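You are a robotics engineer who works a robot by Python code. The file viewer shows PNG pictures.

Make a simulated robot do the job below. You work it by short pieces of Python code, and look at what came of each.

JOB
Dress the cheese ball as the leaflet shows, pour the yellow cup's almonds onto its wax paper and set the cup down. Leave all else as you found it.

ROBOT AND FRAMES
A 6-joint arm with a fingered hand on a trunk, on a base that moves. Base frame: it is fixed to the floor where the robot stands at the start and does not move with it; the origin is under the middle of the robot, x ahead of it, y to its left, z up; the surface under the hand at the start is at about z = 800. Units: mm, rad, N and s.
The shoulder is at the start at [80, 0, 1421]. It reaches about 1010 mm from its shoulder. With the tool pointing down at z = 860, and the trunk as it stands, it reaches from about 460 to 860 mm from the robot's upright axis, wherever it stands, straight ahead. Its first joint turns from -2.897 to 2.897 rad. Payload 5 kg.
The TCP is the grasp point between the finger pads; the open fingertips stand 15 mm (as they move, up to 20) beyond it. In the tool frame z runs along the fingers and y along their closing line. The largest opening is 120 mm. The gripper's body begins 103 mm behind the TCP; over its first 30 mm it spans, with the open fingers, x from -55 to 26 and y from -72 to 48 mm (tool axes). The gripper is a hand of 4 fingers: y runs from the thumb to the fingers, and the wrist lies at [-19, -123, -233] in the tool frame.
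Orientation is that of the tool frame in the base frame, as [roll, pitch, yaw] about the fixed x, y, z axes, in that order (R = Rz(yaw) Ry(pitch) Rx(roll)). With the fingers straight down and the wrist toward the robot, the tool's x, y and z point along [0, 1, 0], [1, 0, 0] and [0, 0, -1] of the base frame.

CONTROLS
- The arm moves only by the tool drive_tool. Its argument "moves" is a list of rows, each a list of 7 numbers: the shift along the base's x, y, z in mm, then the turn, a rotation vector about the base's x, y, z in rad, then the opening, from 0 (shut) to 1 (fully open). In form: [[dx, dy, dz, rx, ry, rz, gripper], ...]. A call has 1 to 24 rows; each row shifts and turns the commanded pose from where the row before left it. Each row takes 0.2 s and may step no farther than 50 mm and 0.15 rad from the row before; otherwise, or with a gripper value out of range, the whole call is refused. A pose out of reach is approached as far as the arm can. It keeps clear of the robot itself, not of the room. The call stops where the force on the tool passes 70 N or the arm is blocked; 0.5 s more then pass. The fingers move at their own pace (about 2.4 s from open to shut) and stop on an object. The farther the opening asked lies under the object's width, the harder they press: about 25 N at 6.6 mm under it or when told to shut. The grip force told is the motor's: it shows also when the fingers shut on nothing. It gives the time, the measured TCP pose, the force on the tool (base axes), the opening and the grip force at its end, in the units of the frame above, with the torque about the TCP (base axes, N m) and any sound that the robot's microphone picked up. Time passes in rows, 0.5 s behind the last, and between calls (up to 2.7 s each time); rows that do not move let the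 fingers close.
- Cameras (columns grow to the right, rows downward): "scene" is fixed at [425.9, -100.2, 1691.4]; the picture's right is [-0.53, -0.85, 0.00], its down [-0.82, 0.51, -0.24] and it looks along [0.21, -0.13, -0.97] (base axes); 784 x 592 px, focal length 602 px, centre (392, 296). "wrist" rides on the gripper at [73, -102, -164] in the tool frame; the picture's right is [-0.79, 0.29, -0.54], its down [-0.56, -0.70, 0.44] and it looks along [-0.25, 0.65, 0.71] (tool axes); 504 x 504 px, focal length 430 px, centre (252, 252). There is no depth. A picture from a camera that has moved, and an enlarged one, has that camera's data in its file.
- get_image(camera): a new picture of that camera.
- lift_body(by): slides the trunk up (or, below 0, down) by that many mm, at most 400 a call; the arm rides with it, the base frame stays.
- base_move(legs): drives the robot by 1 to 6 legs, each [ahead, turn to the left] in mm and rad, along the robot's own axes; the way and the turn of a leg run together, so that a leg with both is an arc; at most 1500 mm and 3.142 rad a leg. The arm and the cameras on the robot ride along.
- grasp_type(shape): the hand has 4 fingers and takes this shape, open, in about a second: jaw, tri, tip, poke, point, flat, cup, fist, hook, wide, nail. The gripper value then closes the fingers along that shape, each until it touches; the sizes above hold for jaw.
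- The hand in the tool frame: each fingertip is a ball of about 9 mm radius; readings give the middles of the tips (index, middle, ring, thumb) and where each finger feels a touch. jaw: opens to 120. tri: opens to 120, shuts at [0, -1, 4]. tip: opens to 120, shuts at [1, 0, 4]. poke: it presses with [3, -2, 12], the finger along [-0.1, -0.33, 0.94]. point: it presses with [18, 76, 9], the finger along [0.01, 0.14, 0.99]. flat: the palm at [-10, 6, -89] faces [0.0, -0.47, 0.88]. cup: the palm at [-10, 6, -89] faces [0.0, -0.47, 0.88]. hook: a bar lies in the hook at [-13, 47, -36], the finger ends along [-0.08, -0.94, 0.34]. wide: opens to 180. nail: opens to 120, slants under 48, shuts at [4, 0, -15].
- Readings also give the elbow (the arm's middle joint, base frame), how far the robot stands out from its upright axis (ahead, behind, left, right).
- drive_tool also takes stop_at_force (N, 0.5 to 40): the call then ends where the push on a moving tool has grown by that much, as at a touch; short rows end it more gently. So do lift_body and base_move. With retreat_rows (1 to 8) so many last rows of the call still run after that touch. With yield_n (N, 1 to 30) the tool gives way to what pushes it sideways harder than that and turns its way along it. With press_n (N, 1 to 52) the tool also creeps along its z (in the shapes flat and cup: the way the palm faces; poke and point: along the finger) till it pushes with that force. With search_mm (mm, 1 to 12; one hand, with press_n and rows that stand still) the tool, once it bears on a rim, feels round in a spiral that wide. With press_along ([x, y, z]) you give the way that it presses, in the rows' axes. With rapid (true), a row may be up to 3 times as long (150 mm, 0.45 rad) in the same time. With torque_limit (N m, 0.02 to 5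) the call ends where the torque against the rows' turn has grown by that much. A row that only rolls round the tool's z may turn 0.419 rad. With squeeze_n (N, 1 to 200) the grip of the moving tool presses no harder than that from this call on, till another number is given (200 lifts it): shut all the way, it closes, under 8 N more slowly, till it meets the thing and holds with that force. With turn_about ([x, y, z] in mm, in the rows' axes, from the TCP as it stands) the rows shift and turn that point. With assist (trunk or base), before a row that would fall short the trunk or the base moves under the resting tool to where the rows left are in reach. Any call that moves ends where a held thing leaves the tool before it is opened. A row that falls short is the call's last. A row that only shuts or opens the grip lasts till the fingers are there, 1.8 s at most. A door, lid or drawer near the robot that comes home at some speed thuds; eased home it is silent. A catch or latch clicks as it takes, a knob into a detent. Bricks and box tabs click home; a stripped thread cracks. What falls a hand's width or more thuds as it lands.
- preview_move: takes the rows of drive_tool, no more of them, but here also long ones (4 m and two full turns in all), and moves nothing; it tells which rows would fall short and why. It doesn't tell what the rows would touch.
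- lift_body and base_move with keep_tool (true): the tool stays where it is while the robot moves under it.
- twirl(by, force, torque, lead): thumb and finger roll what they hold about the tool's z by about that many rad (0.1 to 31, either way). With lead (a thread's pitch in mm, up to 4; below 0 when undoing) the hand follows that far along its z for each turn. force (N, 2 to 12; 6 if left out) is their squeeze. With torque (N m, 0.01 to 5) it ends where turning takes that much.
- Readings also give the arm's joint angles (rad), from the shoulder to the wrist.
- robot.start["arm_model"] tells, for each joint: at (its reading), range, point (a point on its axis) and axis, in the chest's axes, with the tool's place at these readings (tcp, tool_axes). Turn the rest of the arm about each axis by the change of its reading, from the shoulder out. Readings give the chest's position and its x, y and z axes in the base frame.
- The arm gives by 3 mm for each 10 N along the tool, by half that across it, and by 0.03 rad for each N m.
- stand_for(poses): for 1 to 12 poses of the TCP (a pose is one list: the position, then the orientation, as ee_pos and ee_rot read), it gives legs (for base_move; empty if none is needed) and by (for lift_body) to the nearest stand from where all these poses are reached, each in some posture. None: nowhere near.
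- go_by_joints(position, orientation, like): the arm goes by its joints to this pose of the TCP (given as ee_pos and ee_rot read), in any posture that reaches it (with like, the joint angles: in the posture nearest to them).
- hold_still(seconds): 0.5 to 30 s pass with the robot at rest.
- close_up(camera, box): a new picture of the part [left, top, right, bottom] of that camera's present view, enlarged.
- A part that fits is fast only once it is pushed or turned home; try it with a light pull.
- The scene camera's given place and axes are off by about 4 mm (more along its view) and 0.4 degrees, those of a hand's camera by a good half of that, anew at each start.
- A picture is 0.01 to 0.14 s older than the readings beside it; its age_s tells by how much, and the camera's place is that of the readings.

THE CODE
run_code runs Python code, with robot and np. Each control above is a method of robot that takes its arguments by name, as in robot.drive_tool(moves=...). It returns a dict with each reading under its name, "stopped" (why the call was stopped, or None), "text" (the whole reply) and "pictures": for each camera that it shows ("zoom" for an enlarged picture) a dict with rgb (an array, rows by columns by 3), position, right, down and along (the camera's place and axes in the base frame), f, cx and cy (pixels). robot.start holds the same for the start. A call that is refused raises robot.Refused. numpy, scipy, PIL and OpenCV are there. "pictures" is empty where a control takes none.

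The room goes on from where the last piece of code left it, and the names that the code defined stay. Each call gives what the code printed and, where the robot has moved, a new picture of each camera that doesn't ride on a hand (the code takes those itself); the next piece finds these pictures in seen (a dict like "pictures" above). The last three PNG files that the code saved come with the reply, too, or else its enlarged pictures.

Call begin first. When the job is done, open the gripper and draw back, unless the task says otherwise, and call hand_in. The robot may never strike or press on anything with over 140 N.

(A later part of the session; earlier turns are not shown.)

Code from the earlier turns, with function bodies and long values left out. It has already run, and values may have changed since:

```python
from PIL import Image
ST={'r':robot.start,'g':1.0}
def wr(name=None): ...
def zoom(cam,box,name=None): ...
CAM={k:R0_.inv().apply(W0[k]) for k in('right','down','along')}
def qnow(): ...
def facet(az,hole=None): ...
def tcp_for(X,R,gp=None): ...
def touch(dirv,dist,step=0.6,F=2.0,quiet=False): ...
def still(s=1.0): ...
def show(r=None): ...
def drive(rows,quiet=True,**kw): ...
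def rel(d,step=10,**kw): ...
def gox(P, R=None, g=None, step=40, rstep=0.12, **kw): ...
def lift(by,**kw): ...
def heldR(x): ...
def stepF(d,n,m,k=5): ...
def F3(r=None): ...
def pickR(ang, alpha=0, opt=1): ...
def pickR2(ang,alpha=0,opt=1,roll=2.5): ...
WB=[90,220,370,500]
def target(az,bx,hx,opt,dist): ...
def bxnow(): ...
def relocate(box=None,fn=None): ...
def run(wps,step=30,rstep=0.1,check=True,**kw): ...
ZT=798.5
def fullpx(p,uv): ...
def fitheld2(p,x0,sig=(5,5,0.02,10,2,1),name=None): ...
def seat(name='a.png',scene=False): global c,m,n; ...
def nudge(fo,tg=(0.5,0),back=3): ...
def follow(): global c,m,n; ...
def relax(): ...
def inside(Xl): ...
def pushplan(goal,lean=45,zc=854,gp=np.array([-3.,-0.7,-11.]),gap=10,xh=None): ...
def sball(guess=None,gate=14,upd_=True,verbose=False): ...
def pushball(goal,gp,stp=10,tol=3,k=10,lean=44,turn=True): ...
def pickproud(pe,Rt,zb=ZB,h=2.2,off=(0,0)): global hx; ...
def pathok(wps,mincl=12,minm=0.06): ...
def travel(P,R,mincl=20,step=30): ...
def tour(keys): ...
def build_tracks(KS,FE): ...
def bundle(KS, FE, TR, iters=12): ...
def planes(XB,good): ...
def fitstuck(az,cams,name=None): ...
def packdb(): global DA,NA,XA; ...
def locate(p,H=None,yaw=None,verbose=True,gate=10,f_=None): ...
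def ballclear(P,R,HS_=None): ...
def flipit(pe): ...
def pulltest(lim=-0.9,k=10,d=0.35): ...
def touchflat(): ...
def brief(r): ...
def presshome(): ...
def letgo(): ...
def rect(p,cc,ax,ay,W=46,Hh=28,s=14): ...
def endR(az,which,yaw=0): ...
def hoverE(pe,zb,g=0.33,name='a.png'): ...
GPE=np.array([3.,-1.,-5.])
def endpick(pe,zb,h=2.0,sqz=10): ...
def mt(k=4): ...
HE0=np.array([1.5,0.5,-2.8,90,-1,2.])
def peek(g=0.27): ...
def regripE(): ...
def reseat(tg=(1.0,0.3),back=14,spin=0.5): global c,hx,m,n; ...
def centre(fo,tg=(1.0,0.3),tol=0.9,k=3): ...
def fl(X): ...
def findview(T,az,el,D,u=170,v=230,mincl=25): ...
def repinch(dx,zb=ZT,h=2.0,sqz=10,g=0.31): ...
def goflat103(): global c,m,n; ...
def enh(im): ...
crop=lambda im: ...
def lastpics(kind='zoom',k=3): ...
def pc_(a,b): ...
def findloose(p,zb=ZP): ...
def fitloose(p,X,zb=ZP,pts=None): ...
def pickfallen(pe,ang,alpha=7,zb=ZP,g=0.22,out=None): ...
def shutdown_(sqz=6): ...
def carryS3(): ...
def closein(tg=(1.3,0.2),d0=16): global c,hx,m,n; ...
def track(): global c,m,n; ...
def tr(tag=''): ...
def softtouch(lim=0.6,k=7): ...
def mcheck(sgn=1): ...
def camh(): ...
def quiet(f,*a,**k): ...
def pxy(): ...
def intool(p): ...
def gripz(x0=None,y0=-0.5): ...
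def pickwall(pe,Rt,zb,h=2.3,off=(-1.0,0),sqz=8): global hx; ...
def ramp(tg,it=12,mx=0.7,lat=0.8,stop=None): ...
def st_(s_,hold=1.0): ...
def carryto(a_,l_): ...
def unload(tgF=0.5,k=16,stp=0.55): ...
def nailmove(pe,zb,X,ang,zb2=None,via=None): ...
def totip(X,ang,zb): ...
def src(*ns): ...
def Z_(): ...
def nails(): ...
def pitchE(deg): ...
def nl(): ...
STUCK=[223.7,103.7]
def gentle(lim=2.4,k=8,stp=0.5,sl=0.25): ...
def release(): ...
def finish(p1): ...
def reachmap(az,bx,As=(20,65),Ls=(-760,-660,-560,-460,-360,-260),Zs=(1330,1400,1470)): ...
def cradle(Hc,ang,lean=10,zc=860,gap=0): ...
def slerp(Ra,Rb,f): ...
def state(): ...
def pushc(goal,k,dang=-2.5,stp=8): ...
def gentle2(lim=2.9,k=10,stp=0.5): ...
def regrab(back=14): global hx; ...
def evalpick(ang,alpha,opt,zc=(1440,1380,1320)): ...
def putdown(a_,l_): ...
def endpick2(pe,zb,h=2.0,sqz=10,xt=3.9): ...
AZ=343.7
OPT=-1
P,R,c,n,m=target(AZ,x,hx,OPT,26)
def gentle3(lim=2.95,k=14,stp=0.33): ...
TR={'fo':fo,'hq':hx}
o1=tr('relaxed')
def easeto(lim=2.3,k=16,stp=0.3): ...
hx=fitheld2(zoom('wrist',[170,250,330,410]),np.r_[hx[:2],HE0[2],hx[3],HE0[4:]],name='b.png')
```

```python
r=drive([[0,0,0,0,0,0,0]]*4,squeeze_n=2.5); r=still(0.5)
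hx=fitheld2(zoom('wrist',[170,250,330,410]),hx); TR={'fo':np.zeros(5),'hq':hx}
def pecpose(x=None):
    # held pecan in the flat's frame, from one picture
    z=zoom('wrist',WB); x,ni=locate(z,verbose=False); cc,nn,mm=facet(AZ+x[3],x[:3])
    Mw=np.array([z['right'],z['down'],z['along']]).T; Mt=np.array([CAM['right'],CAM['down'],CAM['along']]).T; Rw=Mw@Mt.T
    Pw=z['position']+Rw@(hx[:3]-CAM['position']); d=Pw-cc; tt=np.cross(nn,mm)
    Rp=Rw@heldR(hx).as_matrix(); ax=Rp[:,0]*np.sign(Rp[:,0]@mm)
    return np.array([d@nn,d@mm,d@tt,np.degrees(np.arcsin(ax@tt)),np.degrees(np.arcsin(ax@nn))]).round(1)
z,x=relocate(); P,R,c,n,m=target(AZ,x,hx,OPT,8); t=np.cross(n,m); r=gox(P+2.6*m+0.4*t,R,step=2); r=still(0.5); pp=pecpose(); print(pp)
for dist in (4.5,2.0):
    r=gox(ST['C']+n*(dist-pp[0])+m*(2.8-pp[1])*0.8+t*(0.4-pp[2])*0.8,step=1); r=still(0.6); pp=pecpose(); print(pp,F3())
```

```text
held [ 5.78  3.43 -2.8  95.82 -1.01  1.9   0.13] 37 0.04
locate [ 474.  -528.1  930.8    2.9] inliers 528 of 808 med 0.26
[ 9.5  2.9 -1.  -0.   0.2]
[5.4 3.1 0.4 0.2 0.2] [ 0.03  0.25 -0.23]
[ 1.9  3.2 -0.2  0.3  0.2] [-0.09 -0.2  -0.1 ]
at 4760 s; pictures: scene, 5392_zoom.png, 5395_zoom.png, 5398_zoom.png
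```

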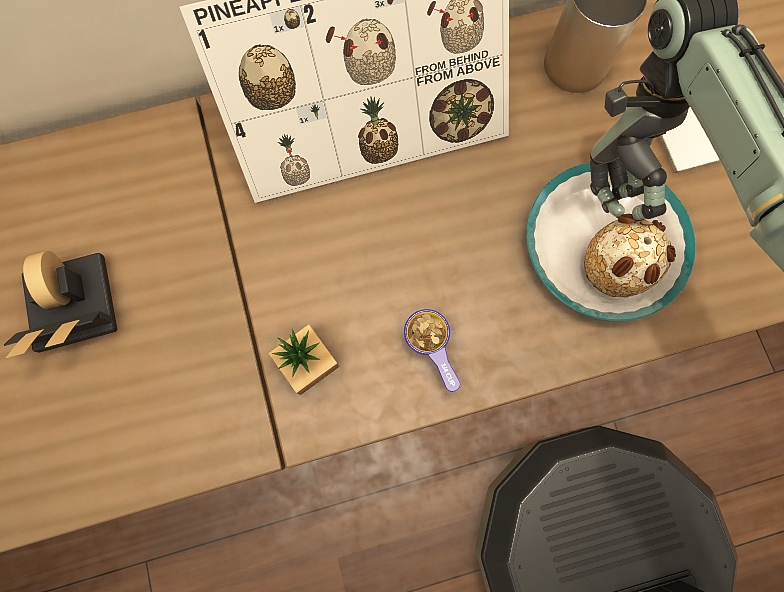

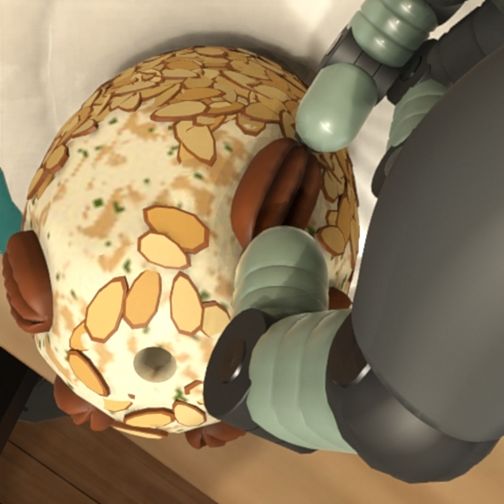

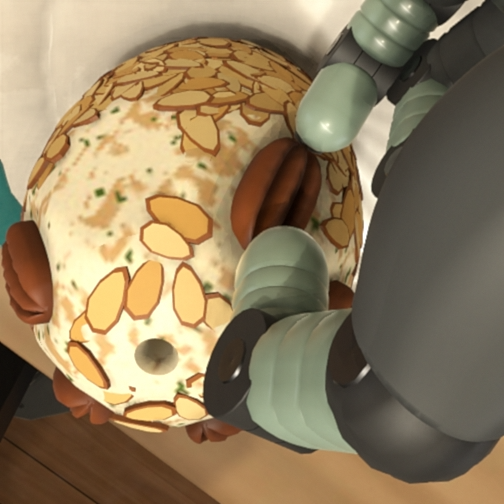

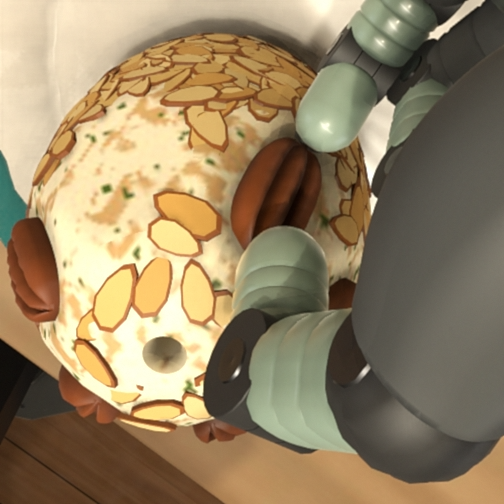

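```python
TR={'fo':np.array([3,0,0,0,0.]),'hq':hx}
def creep(lim=2.9,k=24,stp=0.35):
    t=np.cross(n,m)
    for i in range(k):
        f3,r=stepF(-n*stp,n,m,5)
        if f3[0]>0.6: o=track(); print('   ',f3.round(2),r['opening'],r['grip_force'],o[0],o[2])
        else: print('   ',f3.round(2))
        if f3[0]>lim: break
    return f3
f3=creep(); Image.fromarray(np.hstack(TR['ims'][-2:])).save('a.png'); show()
```

```text
[ 0.07 -0.19  0.15]
    [ 0.26 -0.07 -0.09]
    [ 0.09  0.13 -0.25]
    [-0.29  0.03 -0.02]
    [-0.06 -0.37 -0.11]
    [-0.22 -0.07 -0.12]
    [ 0.04  0.01 -0.58]
    [ 1.   -0.31  0.69] 27.7 2.3 [ 3.  -0.1  0.3] [158.5 118.1 -52.5]
    [ 1.58 -0.36  0.84] 27.7 2.0 [ 3.  -0.1  0.3] [158.6 118.2 -52.5]
    [ 1.72 -0.89  1.11] 27.1 2.8 [ 3.  -0.1  0.4] [158.7 118.2 -52.4]
    [ 3.14  0.03 -0.39] 27.0 2.4 [ 3.  -0.1  0.3] [158.  117.9 -52.1]
[504.0, -543.5, 904.9] F [2.72, -0.25, 1.6] op 27.0 gf 2.4 (array([  4. ,  22.3, -15.1]), array([  3.9, -24.9, -16.7])) touch [[4.4, 16.6, -8.2], None, None, [5.9, -17.9, -6.5]] None
at 4775 s; pictures: scene, a.png
```

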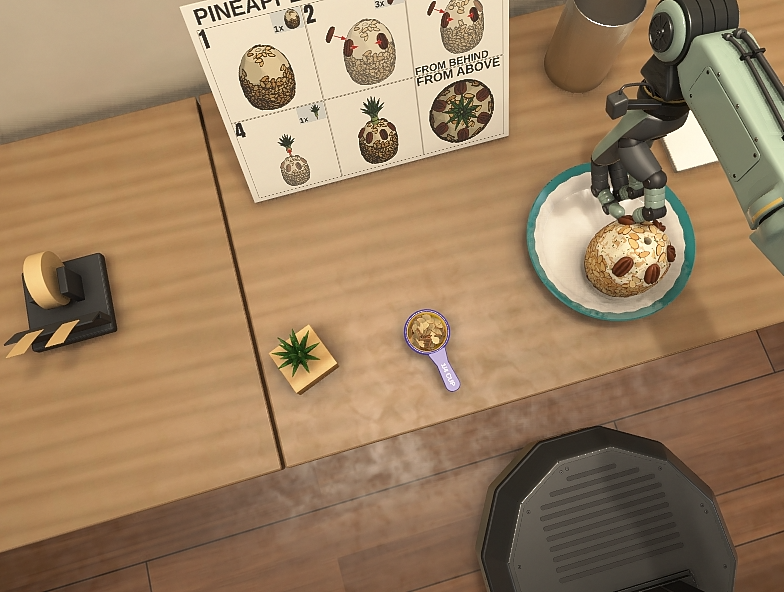

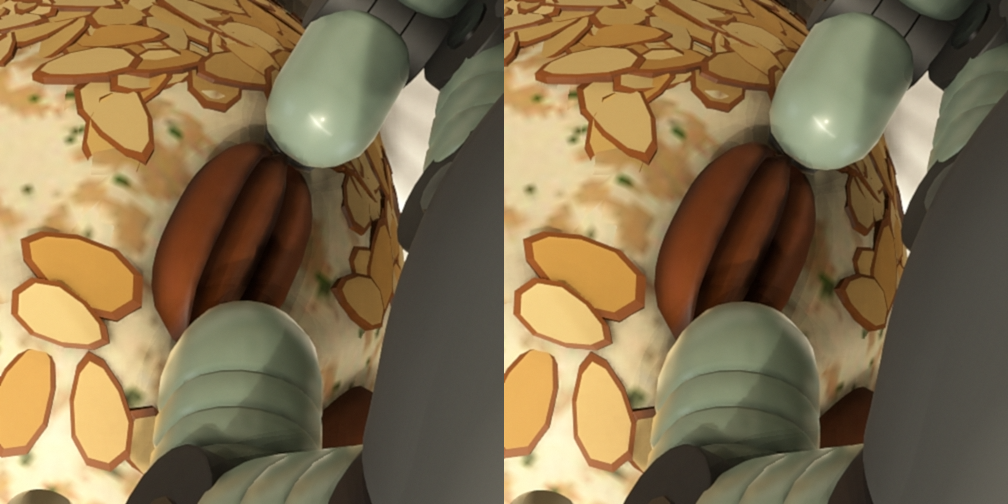

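```python
r=drive([[0,0,0,0,0,0,0]]*4,squeeze_n=1.5); o1=tr('relaxed'); p1=o1[0]
r=drive([[0,0,0,0,0,0,0.26]]*3); r=still(0.8); o2=tr('open'); show(); print(nl())
Image.fromarray(np.hstack(TR['ims'][-2:])).save('a.png')
```

```text
relaxed F [ 3.01  0.26 -0.52] op 27.3 gf 1.9 pose [ 3.  -0.1  0.2] cam [157.7 118.3 -52.3]
   open F [ 0.3  -0.   -0.07] op 31.6 gf 0.0 pose [ 3.2 -0.1  0.7] cam [157.2 117.7 -52.2]
[502.9, -542.1, 904.1] F [0.27, 0.01, 0.15] op 31.6 gf 0.0 (array([  3.2,  25.2, -14.9]), array([  2.7, -25.9, -15.8])) touch None None
[array([  0. , -12.9,   1.9]), array([-2. , 24.9,  6.4])]
at 4777 s; pictures: scene, a.png
```

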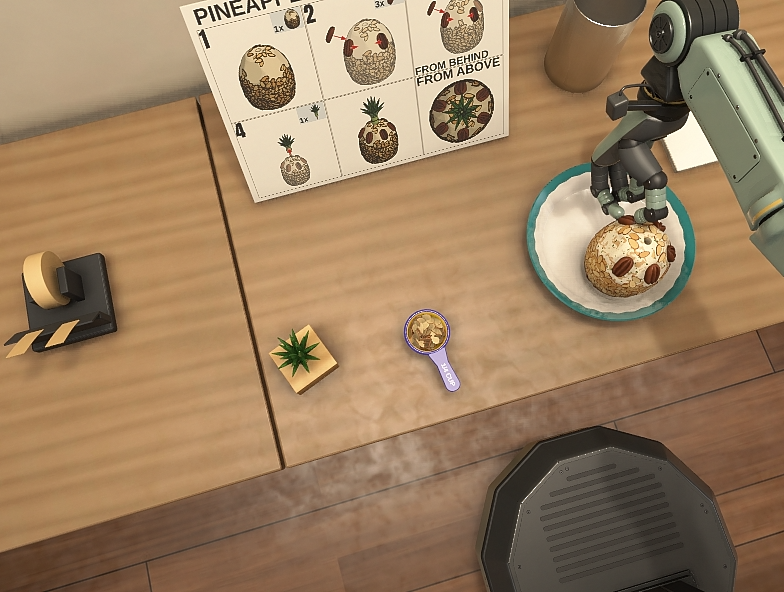

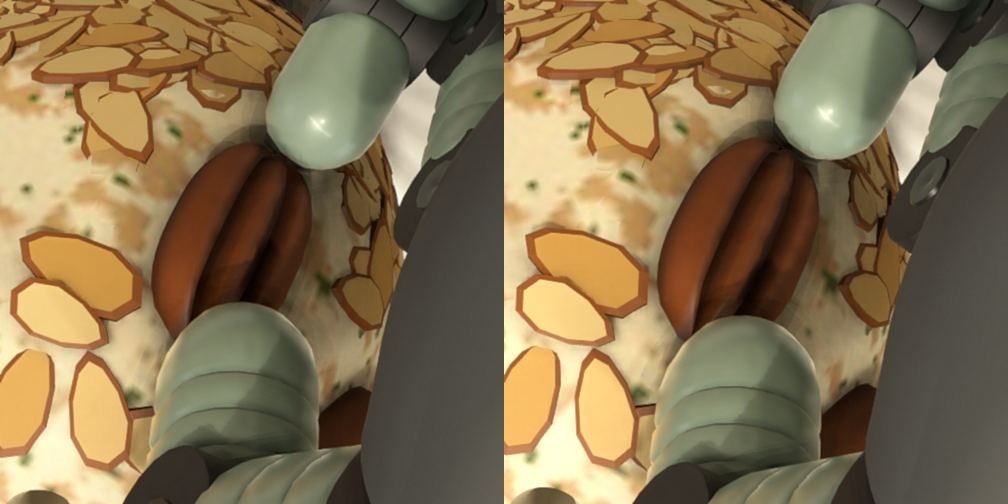

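```python
r=drive([[0,0,0,0,0,0,0.30]]*3); r=still(2); o=tr('open2'); show()
assert abs(o[0][0]-p1[0])<0.8,'slid'
r=drive([[0,0,0,0,0,0,0.36]]*3); r=rel(n*16,step=1.5); r=still(0.6); fo=seat(); STUCK.append(AZ); r=rel(n*12,step=4)
Rv=pickR(70); run([(ST['C']+n*22+[0,0,-3],slerp(ST['CR'],Rv,0.35)),(np.array([595,-590,930.]),slerp(ST['CR'],Rv,0.8))],step=12,rstep=0.07); r=still(0.5); wr('b.png'); print(STUCK)
```

```text
open2 F [-0.04 -0.05  0.1 ] op 34.8 gf 0.1 pose [ 3.1 -0.1  0.5] cam [157.2 117.7 -52.1]
[502.9, -542.1, 904.1] F [-0.03, -0.1, -0.06] op 34.8 gf 0.1 (array([  4.7,  27.2, -15.6]), array([  3.5, -27.7, -15.7])) touch None None
locate [ 473.7 -528.8  931.2    2.8] inliers 648 of 912 med 0.26
on flat m,t,n,spin,pitch [ 3.4 -0.  -0.   1.2 -0.1  0.2] [55] 0.07
 wp [ 545. -552.  926.] ok True margin 0.19 minJ2 0.54 jump 0.24 (38, 'tIP', 'ball') [-0.    0.54  0.    1.22  0.05 -1.78 -0.05]
 wp [ 595. -590.  930.] ok True margin 0.28 minJ2 0.37 jump 0.09 (42, 'tIP', 'ball') [ 0.02  0.37  0.    1.49  0.01 -1.42 -0.01]
[223.7, 103.7, 163.7, 283.7, 343.7]
at 4789 s; pictures: scene, a.png, b.png
```

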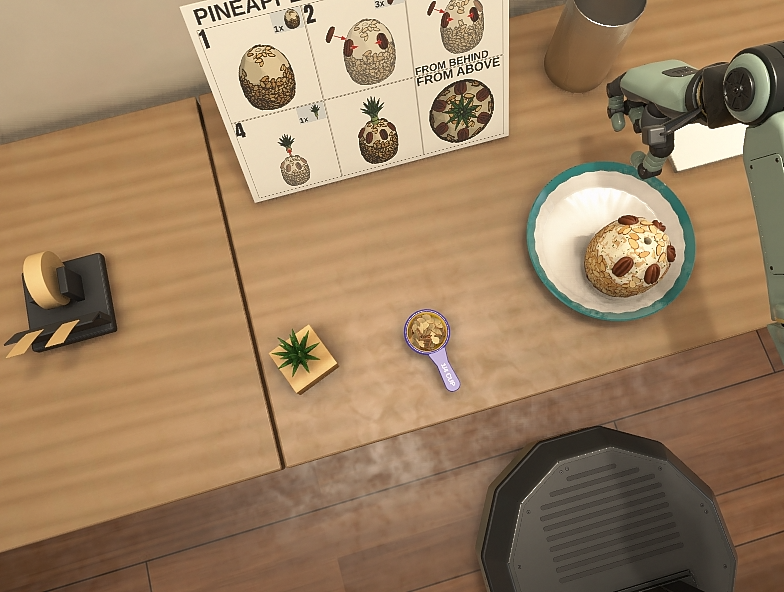

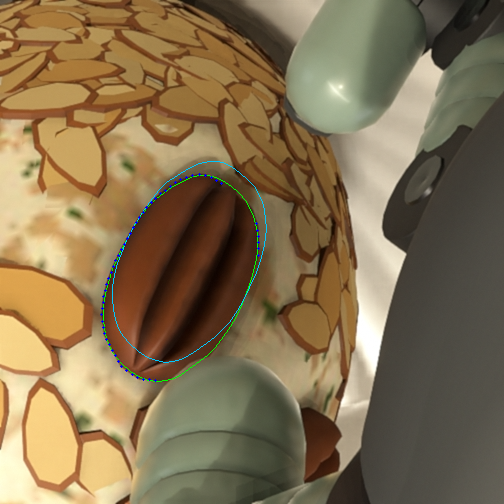

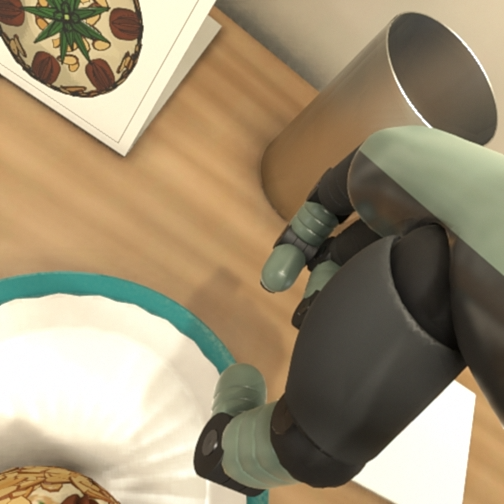

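```python
run([(np.array([545,-720,930.]),pickR(30)),(np.array([440,-805,890.]),pickR(5))],step=20,rstep=0.09); lift(1450-ST['r']['chest position'][2],keep_tool=True)
pe=hoverE(np.array([458.5,-811,95.]),ZT,name='c.png'); hx=endpick2(pe,ZT)
```

```text
wp [ 545. -720.  930.] ok True margin 0.61 minJ2 0.27 jump 0.08 (58, 'tIP', 'ball') [ 0.13  0.27  0.    1.57 -0.37 -1.32  0.62]
 wp [ 440. -805.  890.] ok True margin 0.66 minJ2 0.21 jump 0.05 (101, 'tIP', 'plate') [ 0.3   0.21  0.    1.54 -0.5  -1.34  0.9 ]
chest z 1450.9 None
 wp [ 432. -811.  841.] ok True margin 0.62 minJ2 0.21 jump 0.04 (54, 'iDIP', 'table') [ 0.32  0.21  0.    1.52 -0.5  -1.3   0.9 ]
 wp [ 432. -811.  836.] ok True margin 0.72 minJ2 0.21 jump 0.01 (49, 'iDIP', 'table') [ 0.32  0.21  0.    1.5  -0.5  -1.29  0.9 ]
pecan [ 457.204 -814.175   98.662] 0.1696023371882994
[453.0, -816.4, 795.3] F [0.18, 0.02, 0.64] op 39.5 gf 0.1 (array([  3.1,  28.8, -14.9]), array([  1.1, -29.6, -16.6])) touch [None, None, None, [1.9, -30.1, -6.0]] None
[452.9, -816.1, 795.0] F [0.0, -0.08, 0.76] op 39.5 gf 0.0 (array([  3.1,  28.8, -14.9]), array([  3.2, -30.1, -15.3])) touch [None, None, None, [2.0, -29.3, -5.8]] None
[452.9, -816.1, 794.8] F [-0.02, -0.4, 1.66] op 40.1 gf 0.1 (array([  3.1,  28.8, -14.9]), array([  2. , -30.3, -16.5])) touch [None, None, None, [1.6, -31.0, -6.7]] None
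tool point z 799.8068629647425
held [ 3.59  0.63 -4.8  91.89 -0.94  1.91  0.3 ] 22 0.06
[452.7, -815.5, 797.2] F [0.08, 0.07, 1.48] op 26.3 gf 7.0 (array([  4.2,  22. , -14.2]), array([  3. , -25.7, -15.4])) touch [[2.5, 17.2, -6.1], None, None, [4.4, -18.1, -5.9]] None
[452.6, -815.6, 797.2] F [-0.01, -0.28, 1.7] op 26.4 gf 4.9 (array([  4.2,  22. , -14.2]), array([  3. , -25.7, -15.4])) touch [[2.2, 16.1, -7.2], None, None, [3.0, -19.1, -7.2]] None
[453.7, -815.7, 806.4] F [-0.24, 0.14, 0.09] op 26.3 gf 4.7 (array([  4.2,  22. , -14.2]), array([  1.7, -24. , -16.4])) touch [[2.4, 15.7, -6.9], None, None, [3.1, -19.4, -6.4]] None
held [ 4.47  2.48 -2.8  92.66 -1.04  1.99  0.35] 12 0.04
at 4818 s; pictures: scene, c.png, a.png, b.png
```

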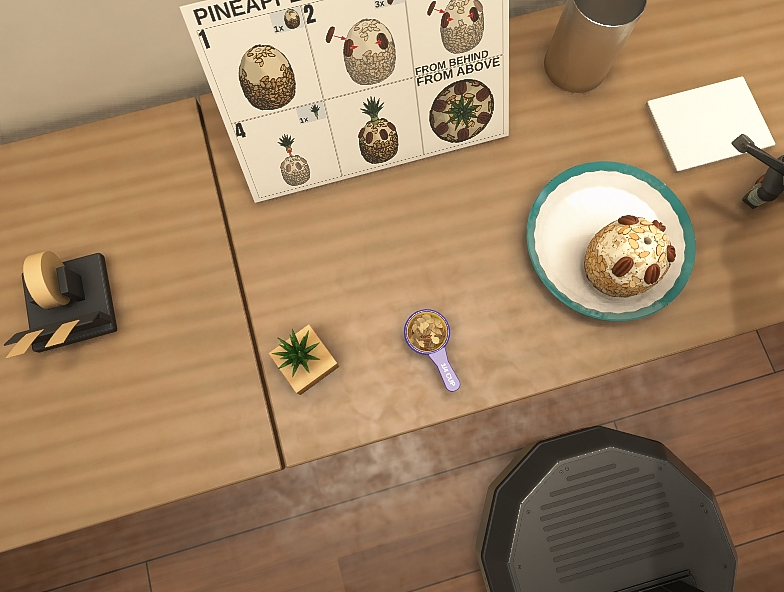

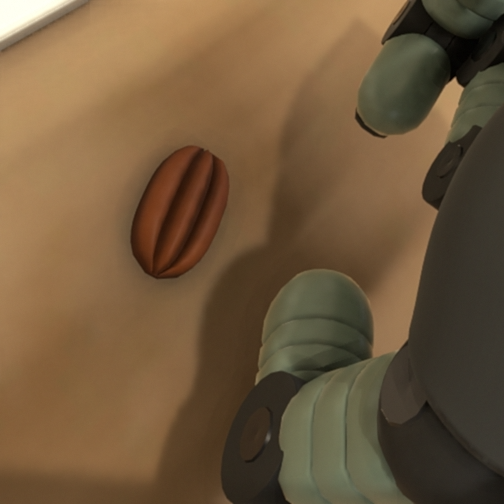

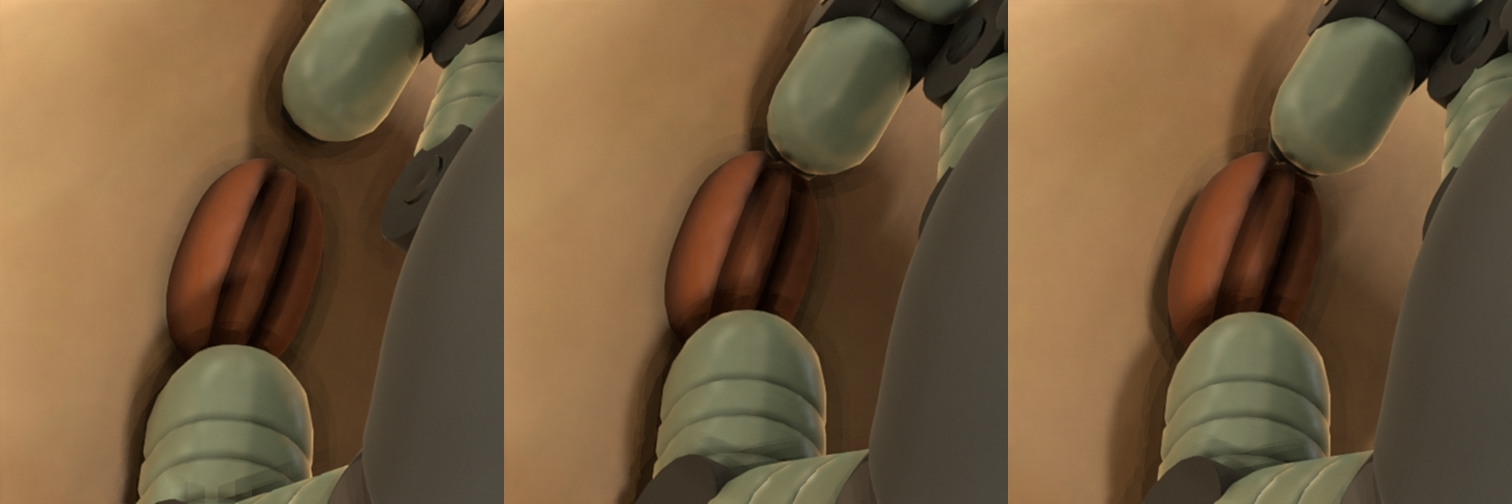

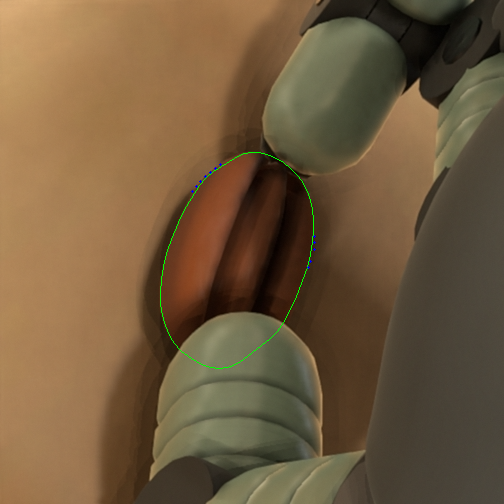

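```python
r=rel([0,0,25],step=6); lift(1518-ST['r']['chest position'][2])
AZ=43.7; OPT=-1
P,R,c,n,m=target(AZ,bxnow(),hx,OPT,40); Rv=pickR(125)
wps=[(np.array([545,-720,930.]),pickR(30)),(np.array([615,-560,945.]),pickR(75)),(np.array([585,-455,940.]),slerp(Rv,R,0.4)),(P+n*15,slerp(Rv,R,0.8)),(P,R)]
run(wps,step=18,rstep=0.07); r=still(1.5); show(); print(qnow(),ST['r']['chest position'],'bias',F3())
z,x=relocate(); P,R,c,n,m=target(AZ,x,hx,OPT,18); r=gox(P,R,step=5); r=drive([[0,0,0,0,0,0,0]]*4,squeeze_n=2.5); r=still(0.5)
hx=fitheld2(zoom('wrist',[170,250,330,410]),hx,name='b.png')
def lineup(tg=(2.8,0.4)):
    global c,n,m
    z,x=relocate(); P,R,c,n,m=target(AZ,x,hx,OPT,8); t=np.cross(n,m); r=gox(P+tg[0]*m+tg[1]*t,R,step=2); r=still(0.5); pp=pecpose(); print(pp)
    for dist in (4.8,2.3):
        r=gox(ST['C']+n*(dist-pp[0])+m*(tg[0]-pp[1])*0.8+t*(tg[1]-pp[2])*0.8,step=1); r=still(0.6); pp=pecpose(); print(pp,F3())
lineup(); zoom('wrist',WB,'a.png'); show()
```

```text
chest z 1516.4 None
 wp [ 545. -720.  930.] ok True margin 0.76 minJ2 0.22 jump 0.04 (104, 'tIP', 'ball') [ 0.13  0.27  0.    1.5  -0.38 -1.24  0.65]
 wp [ 615. -560.  945.] ok True margin 0.78 minJ2 0.24 jump 0.08 (58, 'tIP', 'ball') [-0.04  0.26  0.    1.55 -0.   -1.17  0.  ]
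 wp [ 585. -455.  940.] ok True margin 0.40 minJ2 0.28 jump 0.09 (59, 'tIP', 'ball') [-0.19  0.47  0.    1.31  0.17 -1.61 -0.79]
 wp [ 534. -471.  931.] ok True margin 0.22 minJ2 0.48 jump 0.06 (54, 'tIP', 'ball') [-0.29  0.55  0.    1.11 -0.1  -1.79 -0.81]
 wp [ 526. -481.  924.] ok True margin 0.21 minJ2 0.58 jump 0.10 (48, 'iDIP', 'ball') [-0.33  0.65  0.    0.83 -0.23 -1.78 -0.81]
[525.4, -480.8, 922.7] F [-0.02, -0.21, 0.12] op 26.7 gf 4.6 (array([  4.2,  22. , -14.2]), array([  2.8, -24.3, -16. ])) touch [[3.8, 17.4, -5.5], None, None, [3.2, -17.7, -6.1]] None
[-0.328  0.653  0.     0.838 -0.234 -1.778 -0.817] [-52.4, -398.2, 1516.5] bias [-0.08  0.19  0.13]
locate [ 471.9 -526.1  931.9    2.9] inliers 1670 of 2033 med 0.27
held [ 4.4   2.63 -2.8  91.51 -1.    1.91  0.13] 32 0.04
locate [ 472.9 -526.   931.7    2.8] inliers 1544 of 1860 med 0.26
[ 7.8  0.5 -0.   0.  -0.2]
[ 4.3  2.3  1.   0.  -0.1] [-0.17  0.41  0.04]
[ 3.3  2.8  0.2  0.1 -0.3] [0.12 0.21 0.1 ]
[501.5, -503.1, 909.0] F [0.07, -0.07, 0.24] op 27.2 gf 2.4 (array([  4.2,  22. , -14.2]), array([  2.2, -25.9, -16.8])) touch [[2.7, 16.0, -5.7], None, None, [2.9, -18.3, -7.0]] None
at 4840 s; pictures: scene, b.png, a.png
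```

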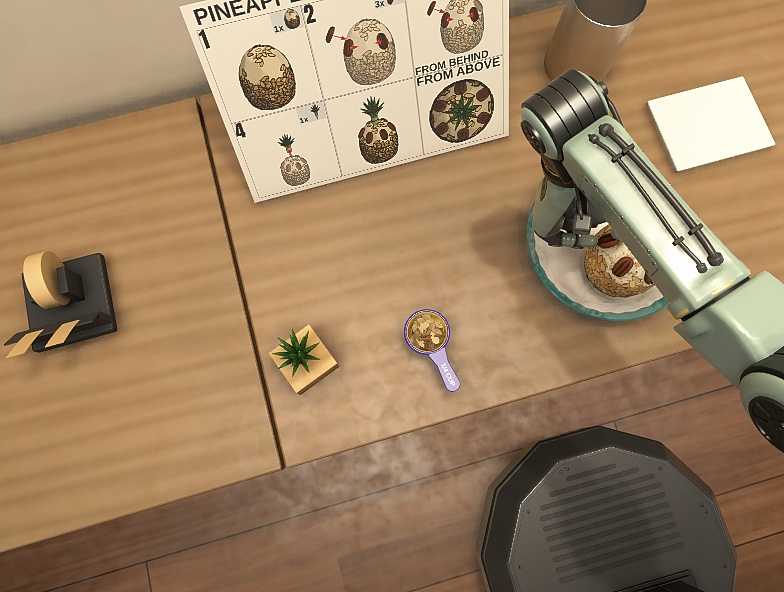

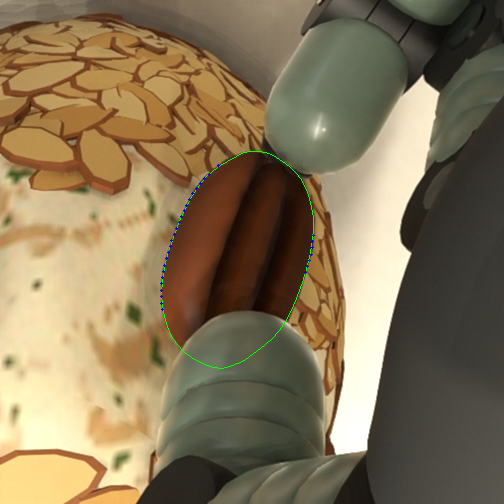

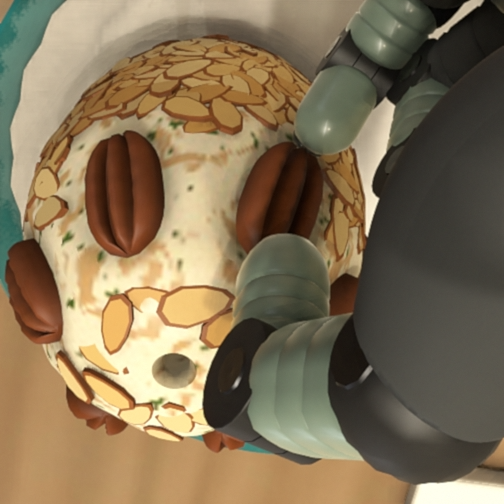

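```python
TR={'fo':np.array([3,0,0,0,0.]),'hq':hx}
f3=creep(k=28); Image.fromarray(np.hstack(TR['ims'][-2:])).save('a.png'); show()
```

```text
[-0.1   0.18 -0.05]
    [ 0.3   0.11 -0.19]
    [-0.15  0.03 -0.15]
    [ 0.02 -0.2   0.07]
    [ 0.27 -0.2  -0.03]
    [-0.35  0.02 -0.07]
    [-0.08 -0.28 -0.05]
    [-0.04 -0.19  0.01]
    [-0.21 -0.13  0.19]
    [-0.03 -0.18  0.4 ]
    [ 0.09  0.2  -0.08]
    [ 0.24  0.33 -0.22]
    [0.11 0.44 0.27]
    [0.34 0.57 0.17]
    [ 1.63 -0.36 -0.38] 26.4 2.7 [ 4.1 -1.8 -1.4] [157.3 114.  -62.9]
    [ 1.7  -0.98 -0.73] 26.4 2.5 [ 4.1 -1.8 -1.3] [157.2 114.  -62.9]
    [ 2.91  1.42 -0.43] 26.6 2.5 [ 4.1 -1.8 -1.3] [157.1 113.8 -62.9]
[498.7, -505.8, 904.8] F [0.93, 1.61, 2.68] op 26.6 gf 2.5 (array([  4.5,  20.7, -13.5]), array([  2.8, -25.3, -15.8])) touch [[3.6, 15.5, -7.7], None, None, [4.6, -19.4, -6.8]] None
at 4862 s; pictures: scene, a.png
```

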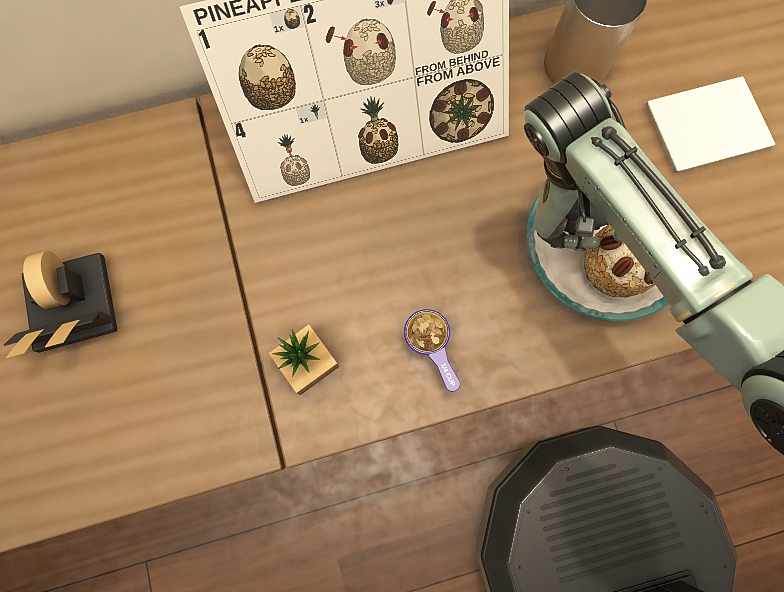

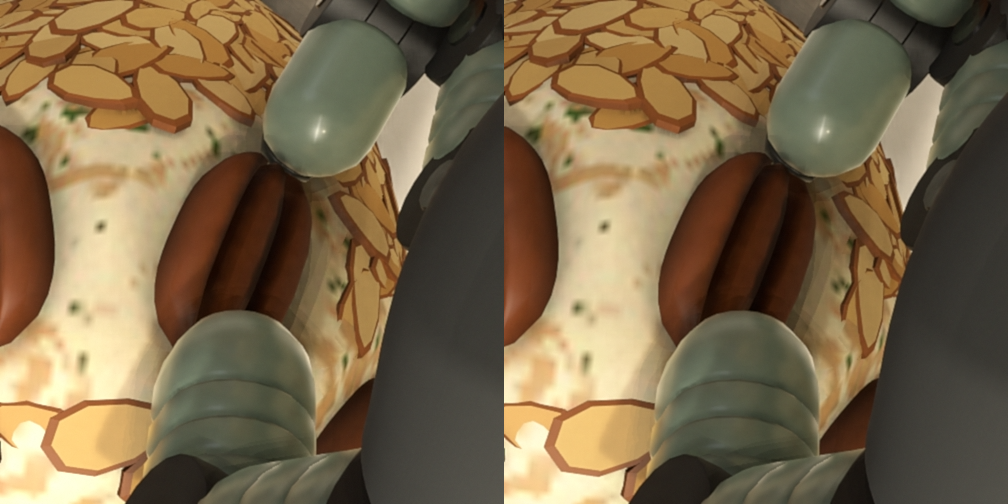

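```python
r=still(0.8); print(F3())
if F3()[0]<2.95: f3,r=stepF(-n*0.3+m*0.08,n,m,6); print(f3)
r=drive([[0,0,0,0,0,0,0]]*4,squeeze_n=1.5); o1=tr('relaxed'); p1=o1[0]
r=drive([[0,0,0,0,0,0,0.26]]*3); r=still(0.8); o2=tr('open'); show(); print(nl())
Image.fromarray(np.hstack(TR['ims'][-2:])).save('a.png')
```

```text
[ 3.23  1.36 -0.77]
   relaxed F [ 2.7  0.6 -0.7] op 28.3 gf 1.6 pose [ 4.1 -1.8 -1.3] cam [156.2 113.6 -63.3]
   open F [ 0.1   0.02 -0.06] op 31.4 gf 0.0 pose [ 1.8 -2.3 -2.6] cam [155.7 113.6 -63.1]
[499.0, -506.3, 905.3] F [0.01, 0.1, 0.07] op 31.4 gf 0.0 (array([  4.1,  25.3, -16. ]), array([  2.3, -26.4, -17.5])) touch None None
[array([  2.2, -13.3,   0.8]), array([ 0.4, 25.3,  3.7])]
at 4866 s; pictures: scene, a.png
```

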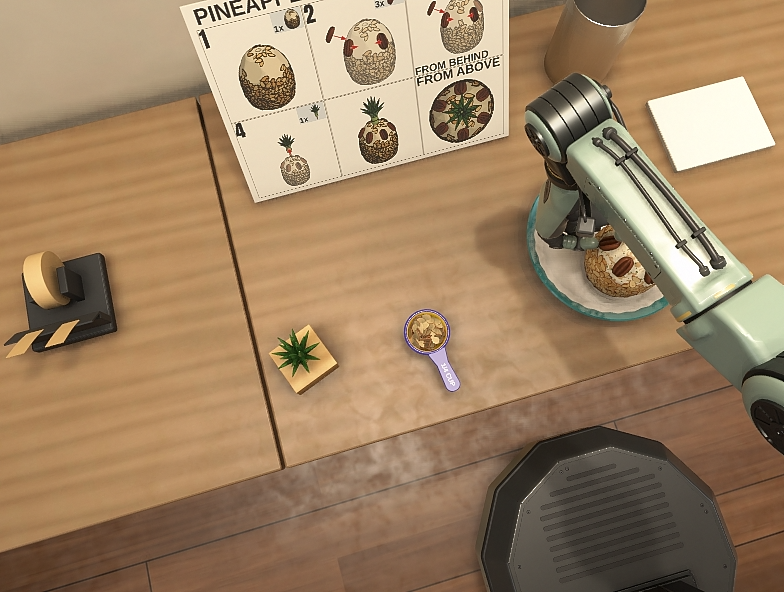

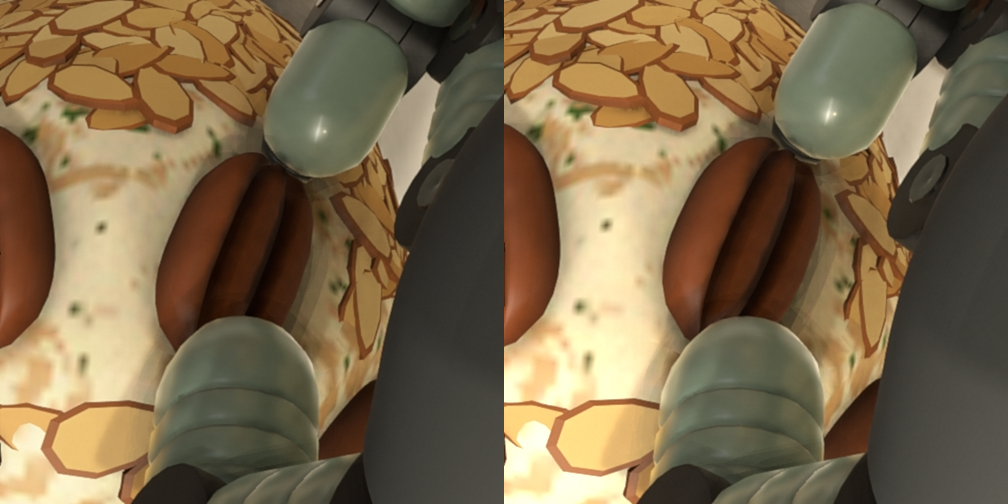

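```python
for i in range(4):
    f3,r=stepF(n*0.4,n,m,4); o=track(); print(o[0],o[2])
    if o[2][0]>156.2: break
r=drive([[0,0,0,0,0,0,0]]*5,squeeze_n=2); r=still(0.5); show(); o=tr('regrip')
assert 24<ST['r']['opening']<30
r=drive([[0,0,0,0,0,0,0]]*3,squeeze_n=4); r=still(0.5)
r=rel(n*16,step=2); r=still(1.5); hx=fitheld2(zoom('wrist',[170,250,330,410]),np.r_[hx[:2],HE0[2],hx[3],HE0[4:]],name='b.png'); show(); print('bias',F3())
```

```text
[ 1.7 -2.3 -2.6] [155.6 113.6 -63.1]
[ 1.7 -2.3 -2.6] [155.7 113.6 -63.1]
[ 1.2 -2.5 -3.1] [157.3 113.6 -62.6]
[498.4, -505.3, 905.9] F [0.33, 0.35, -0.01] op 26.9 gf 1.9 (array([  3.8,  22.9, -13.6]), array([  3.7, -24. , -16.1])) touch [[5.1, 17.5, -5.4], None, None, [8.0, -17.7, -7.2]] None
   regrip F [ 0.41 -0.25 -0.  ] op 26.9 gf 1.9 pose [ 2.9 -3.5 -6.5] cam [157.6 113.6 -62.6]
held [ 6.88  2.91 -2.8  97.8  -1.09  1.86  0.18] 37 0.09
[507.7, -493.5, 913.8] F [0.03, -0.19, 0.15] op 26.7 gf 4.6 (array([  3.8,  22.9, -13.6]), array([  3.7, -24. , -16.1])) touch [[5.1, 16.7, -6.3], None, None, [7.9, -18.0, -6.7]] None
bias [-0.03  0.19  0.15]
at 4876 s; pictures: scene, b.png
```

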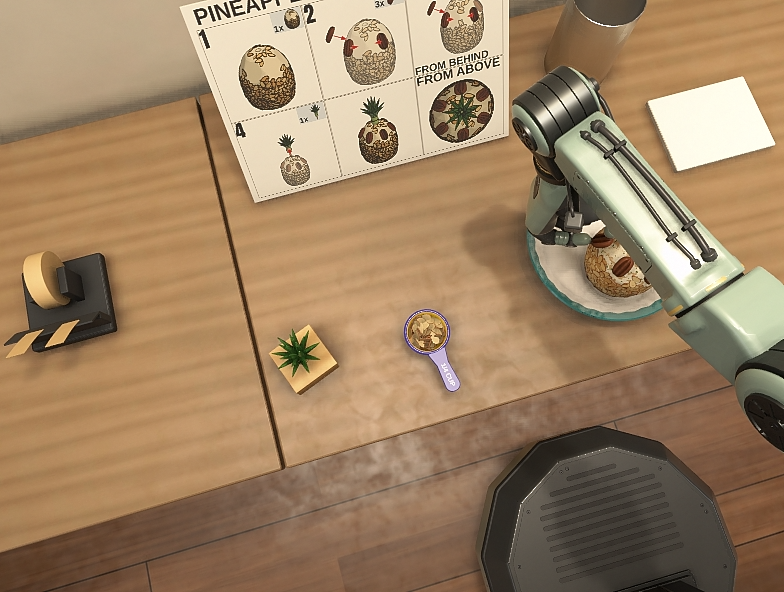

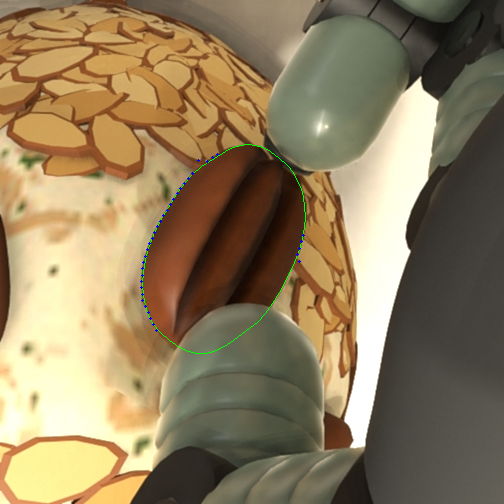

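```python
def totable(X=np.array([458,-811,ZT]),hd=8):
    Rt=pickR2(hd,1,-1,2.0)
    run([(tcp_for(X+[0,0,70],Rt,GPE),Rt),(tcp_for(X+[0,0,10],Rt,GPE),Rt)],step=16,rstep=0.08); r=still(0.5)
    r=touch([0,0,-1],13,step=0.6,F=1.8,quiet=True); r=still(0.6)
    for i in range(3):
        if ST['r']['mean force'][2]>0.7: break
        r=touch([0,0,-1],3,step=0.4,F=1.8,quiet=True); r=still(0.6)
    show(); r=drive([[0,0,0,0,0,0,0]]*2,squeeze_n=2); r=drive([[0,0,0,0,0,0,0.33]]*4); r=rel([0,0,16],step=4)
Rv=pickR(125); R=ST['CR']
run([(ST['C']+n*22,None),(np.array([585,-455,940.]),slerp(Rv,R,0.4)),(np.array([615,-560,945.]),pickR(75)),(np.array([545,-720,930.]),pickR(30))],step=18,rstep=0.07)
lift(1460-ST['r']['chest position'][2],keep_tool=True)
totable(); pe=hoverE(np.array([461,-811,91.]),ZT,name='c.png'); hx=endpick2(pe,ZT,xt=3.5)
```

```text
wp [ 521. -482.  926.] ok True margin 0.21 minJ2 0.63 jump 0.04 (43, 'iDIP', 'ball') [-0.33  0.63  0.    0.89 -0.24 -1.8  -0.81]
 wp [ 585. -455.  940.] ok True margin 0.22 minJ2 0.47 jump 0.09 (51, 'tIP', 'ball') [-0.19  0.47  0.    1.31  0.16 -1.6  -0.78]
 wp [ 615. -560.  945.] ok True margin 0.44 minJ2 0.27 jump 0.09 (59, 'tIP', 'ball') [-0.04  0.27  0.    1.55 -0.   -1.17  0.  ]
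 wp [ 545. -720.  930.] ok True margin 0.77 minJ2 0.24 jump 0.08 (60, 'tIP', 'ball') [ 0.13  0.27  0.    1.5  -0.38 -1.24  0.65]
chest z 1464.5 None
 wp [ 455. -813.  863.] ok True margin 0.65 minJ2 0.23 jump 0.05 (76, 'tIP', 'table') [ 0.3   0.23  0.    1.5  -0.5  -1.26  0.88]
 wp [ 455. -813.  803.] ok True margin 0.80 minJ2 0.23 jump 0.07 (16, 'tIP', 'table') [ 0.3   0.23  0.    1.32 -0.54 -1.11  0.98]
[455.1, -813.2, 796.4] F [0.45, 0.06, 0.77] op 26.7 gf 3.7 (array([  3.8,  22.9, -13.6]), array([  3.7, -24. , -16.1])) touch [[6.1, 16.9, -5.5], None, None, [9.6, -18.3, -6.6]] None
 wp [ 435. -809.  841.] ok True margin 0.70 minJ2 0.22 jump 0.09 (40, 'tIP', 'table') [ 0.3   0.22  0.    1.45 -0.53 -1.31  1.  ]
 wp [ 435. -809.  836.] ok True margin 0.71 minJ2 0.22 jump 0.01 (49, 'iDIP', 'table') [ 0.3   0.22  0.    1.44 -0.54 -1.3   1.01]
pecan [ 462.884 -816.339   90.492] 0.19361732959031516
[456.7, -818.6, 794.1] F [0.19, -0.02, 1.13] op 39.6 gf 0.0 (array([  2.1,  29. , -14. ]), array([  3.4, -30.5, -15.8])) touch [None, None, None, [2.7, -31.3, -6.4]] None
tool point z 799.1068629647426
held [ 5.18 -0.11 -4.8  91.23 -0.87  1.74  0.33] 29 0.07
[459.4, -816.8, 794.2] F [0.63, 0.18, 0.8] op 39.5 gf 0.2 (array([  2.1,  29. , -14. ]), array([  2.6, -30. , -17.5])) touch [None, None, None, [2.3, -29.9, -6.7]] None
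[459.4, -817.1, 794.3] F [-0.07, -0.1, 0.44] op 39.8 gf 0.1 (array([  2.1,  29. , -14. ]), array([  3.7, -30.3, -16.9])) touch None None
[458.9, -816.8, 794.3] F [0.28, -0.18, 0.54] op 39.3 gf 0.1 (array([  2.1,  29. , -14. ]), array([  2.6, -30.1, -15.7])) touch [None, None, None, [3.7, -29.9, -6.9]] None
tool point z 799.2998277847589
held [ 2.9   1.56 -4.8  91.82 -0.9   1.89  0.31] 22 0.06
[460.0, -816.0, 796.9] F [0.42, 0.29, 1.44] op 25.7 gf 6.7 (array([  3.7,  22.4, -13.5]), array([  3.6, -24.6, -15.9])) touch [[3.3, 16.5, -5.7], None, None, [4.5, -17.9, -6.0]] None
[460.0, -816.0, 796.9] F [0.36, 0.05, 1.04] op 25.7 gf 10.0 (array([  3.7,  22.4, -13.5]), array([  3.6, -24.6, -15.9])) touch [[1.6, 15.9, -5.4], None, None, [3.3, -17.8, -6.8]] None
[459.3, -817.0, 807.7] F [0.01, -0.04, -0.21] op 25.7 gf 9.9 (array([  3.7,  22.4, -13.5]), array([  3.6, -24.6, -15.9])) touch [[0.5, 15.6, -5.8], None, None, [2.3, -18.1, -6.6]] None
held [ 3.51  2.97 -2.8  91.65 -1.01  2.    0.16] 8 0.04
at 4932 s; pictures: scene, c.png, a.png, b.png
```

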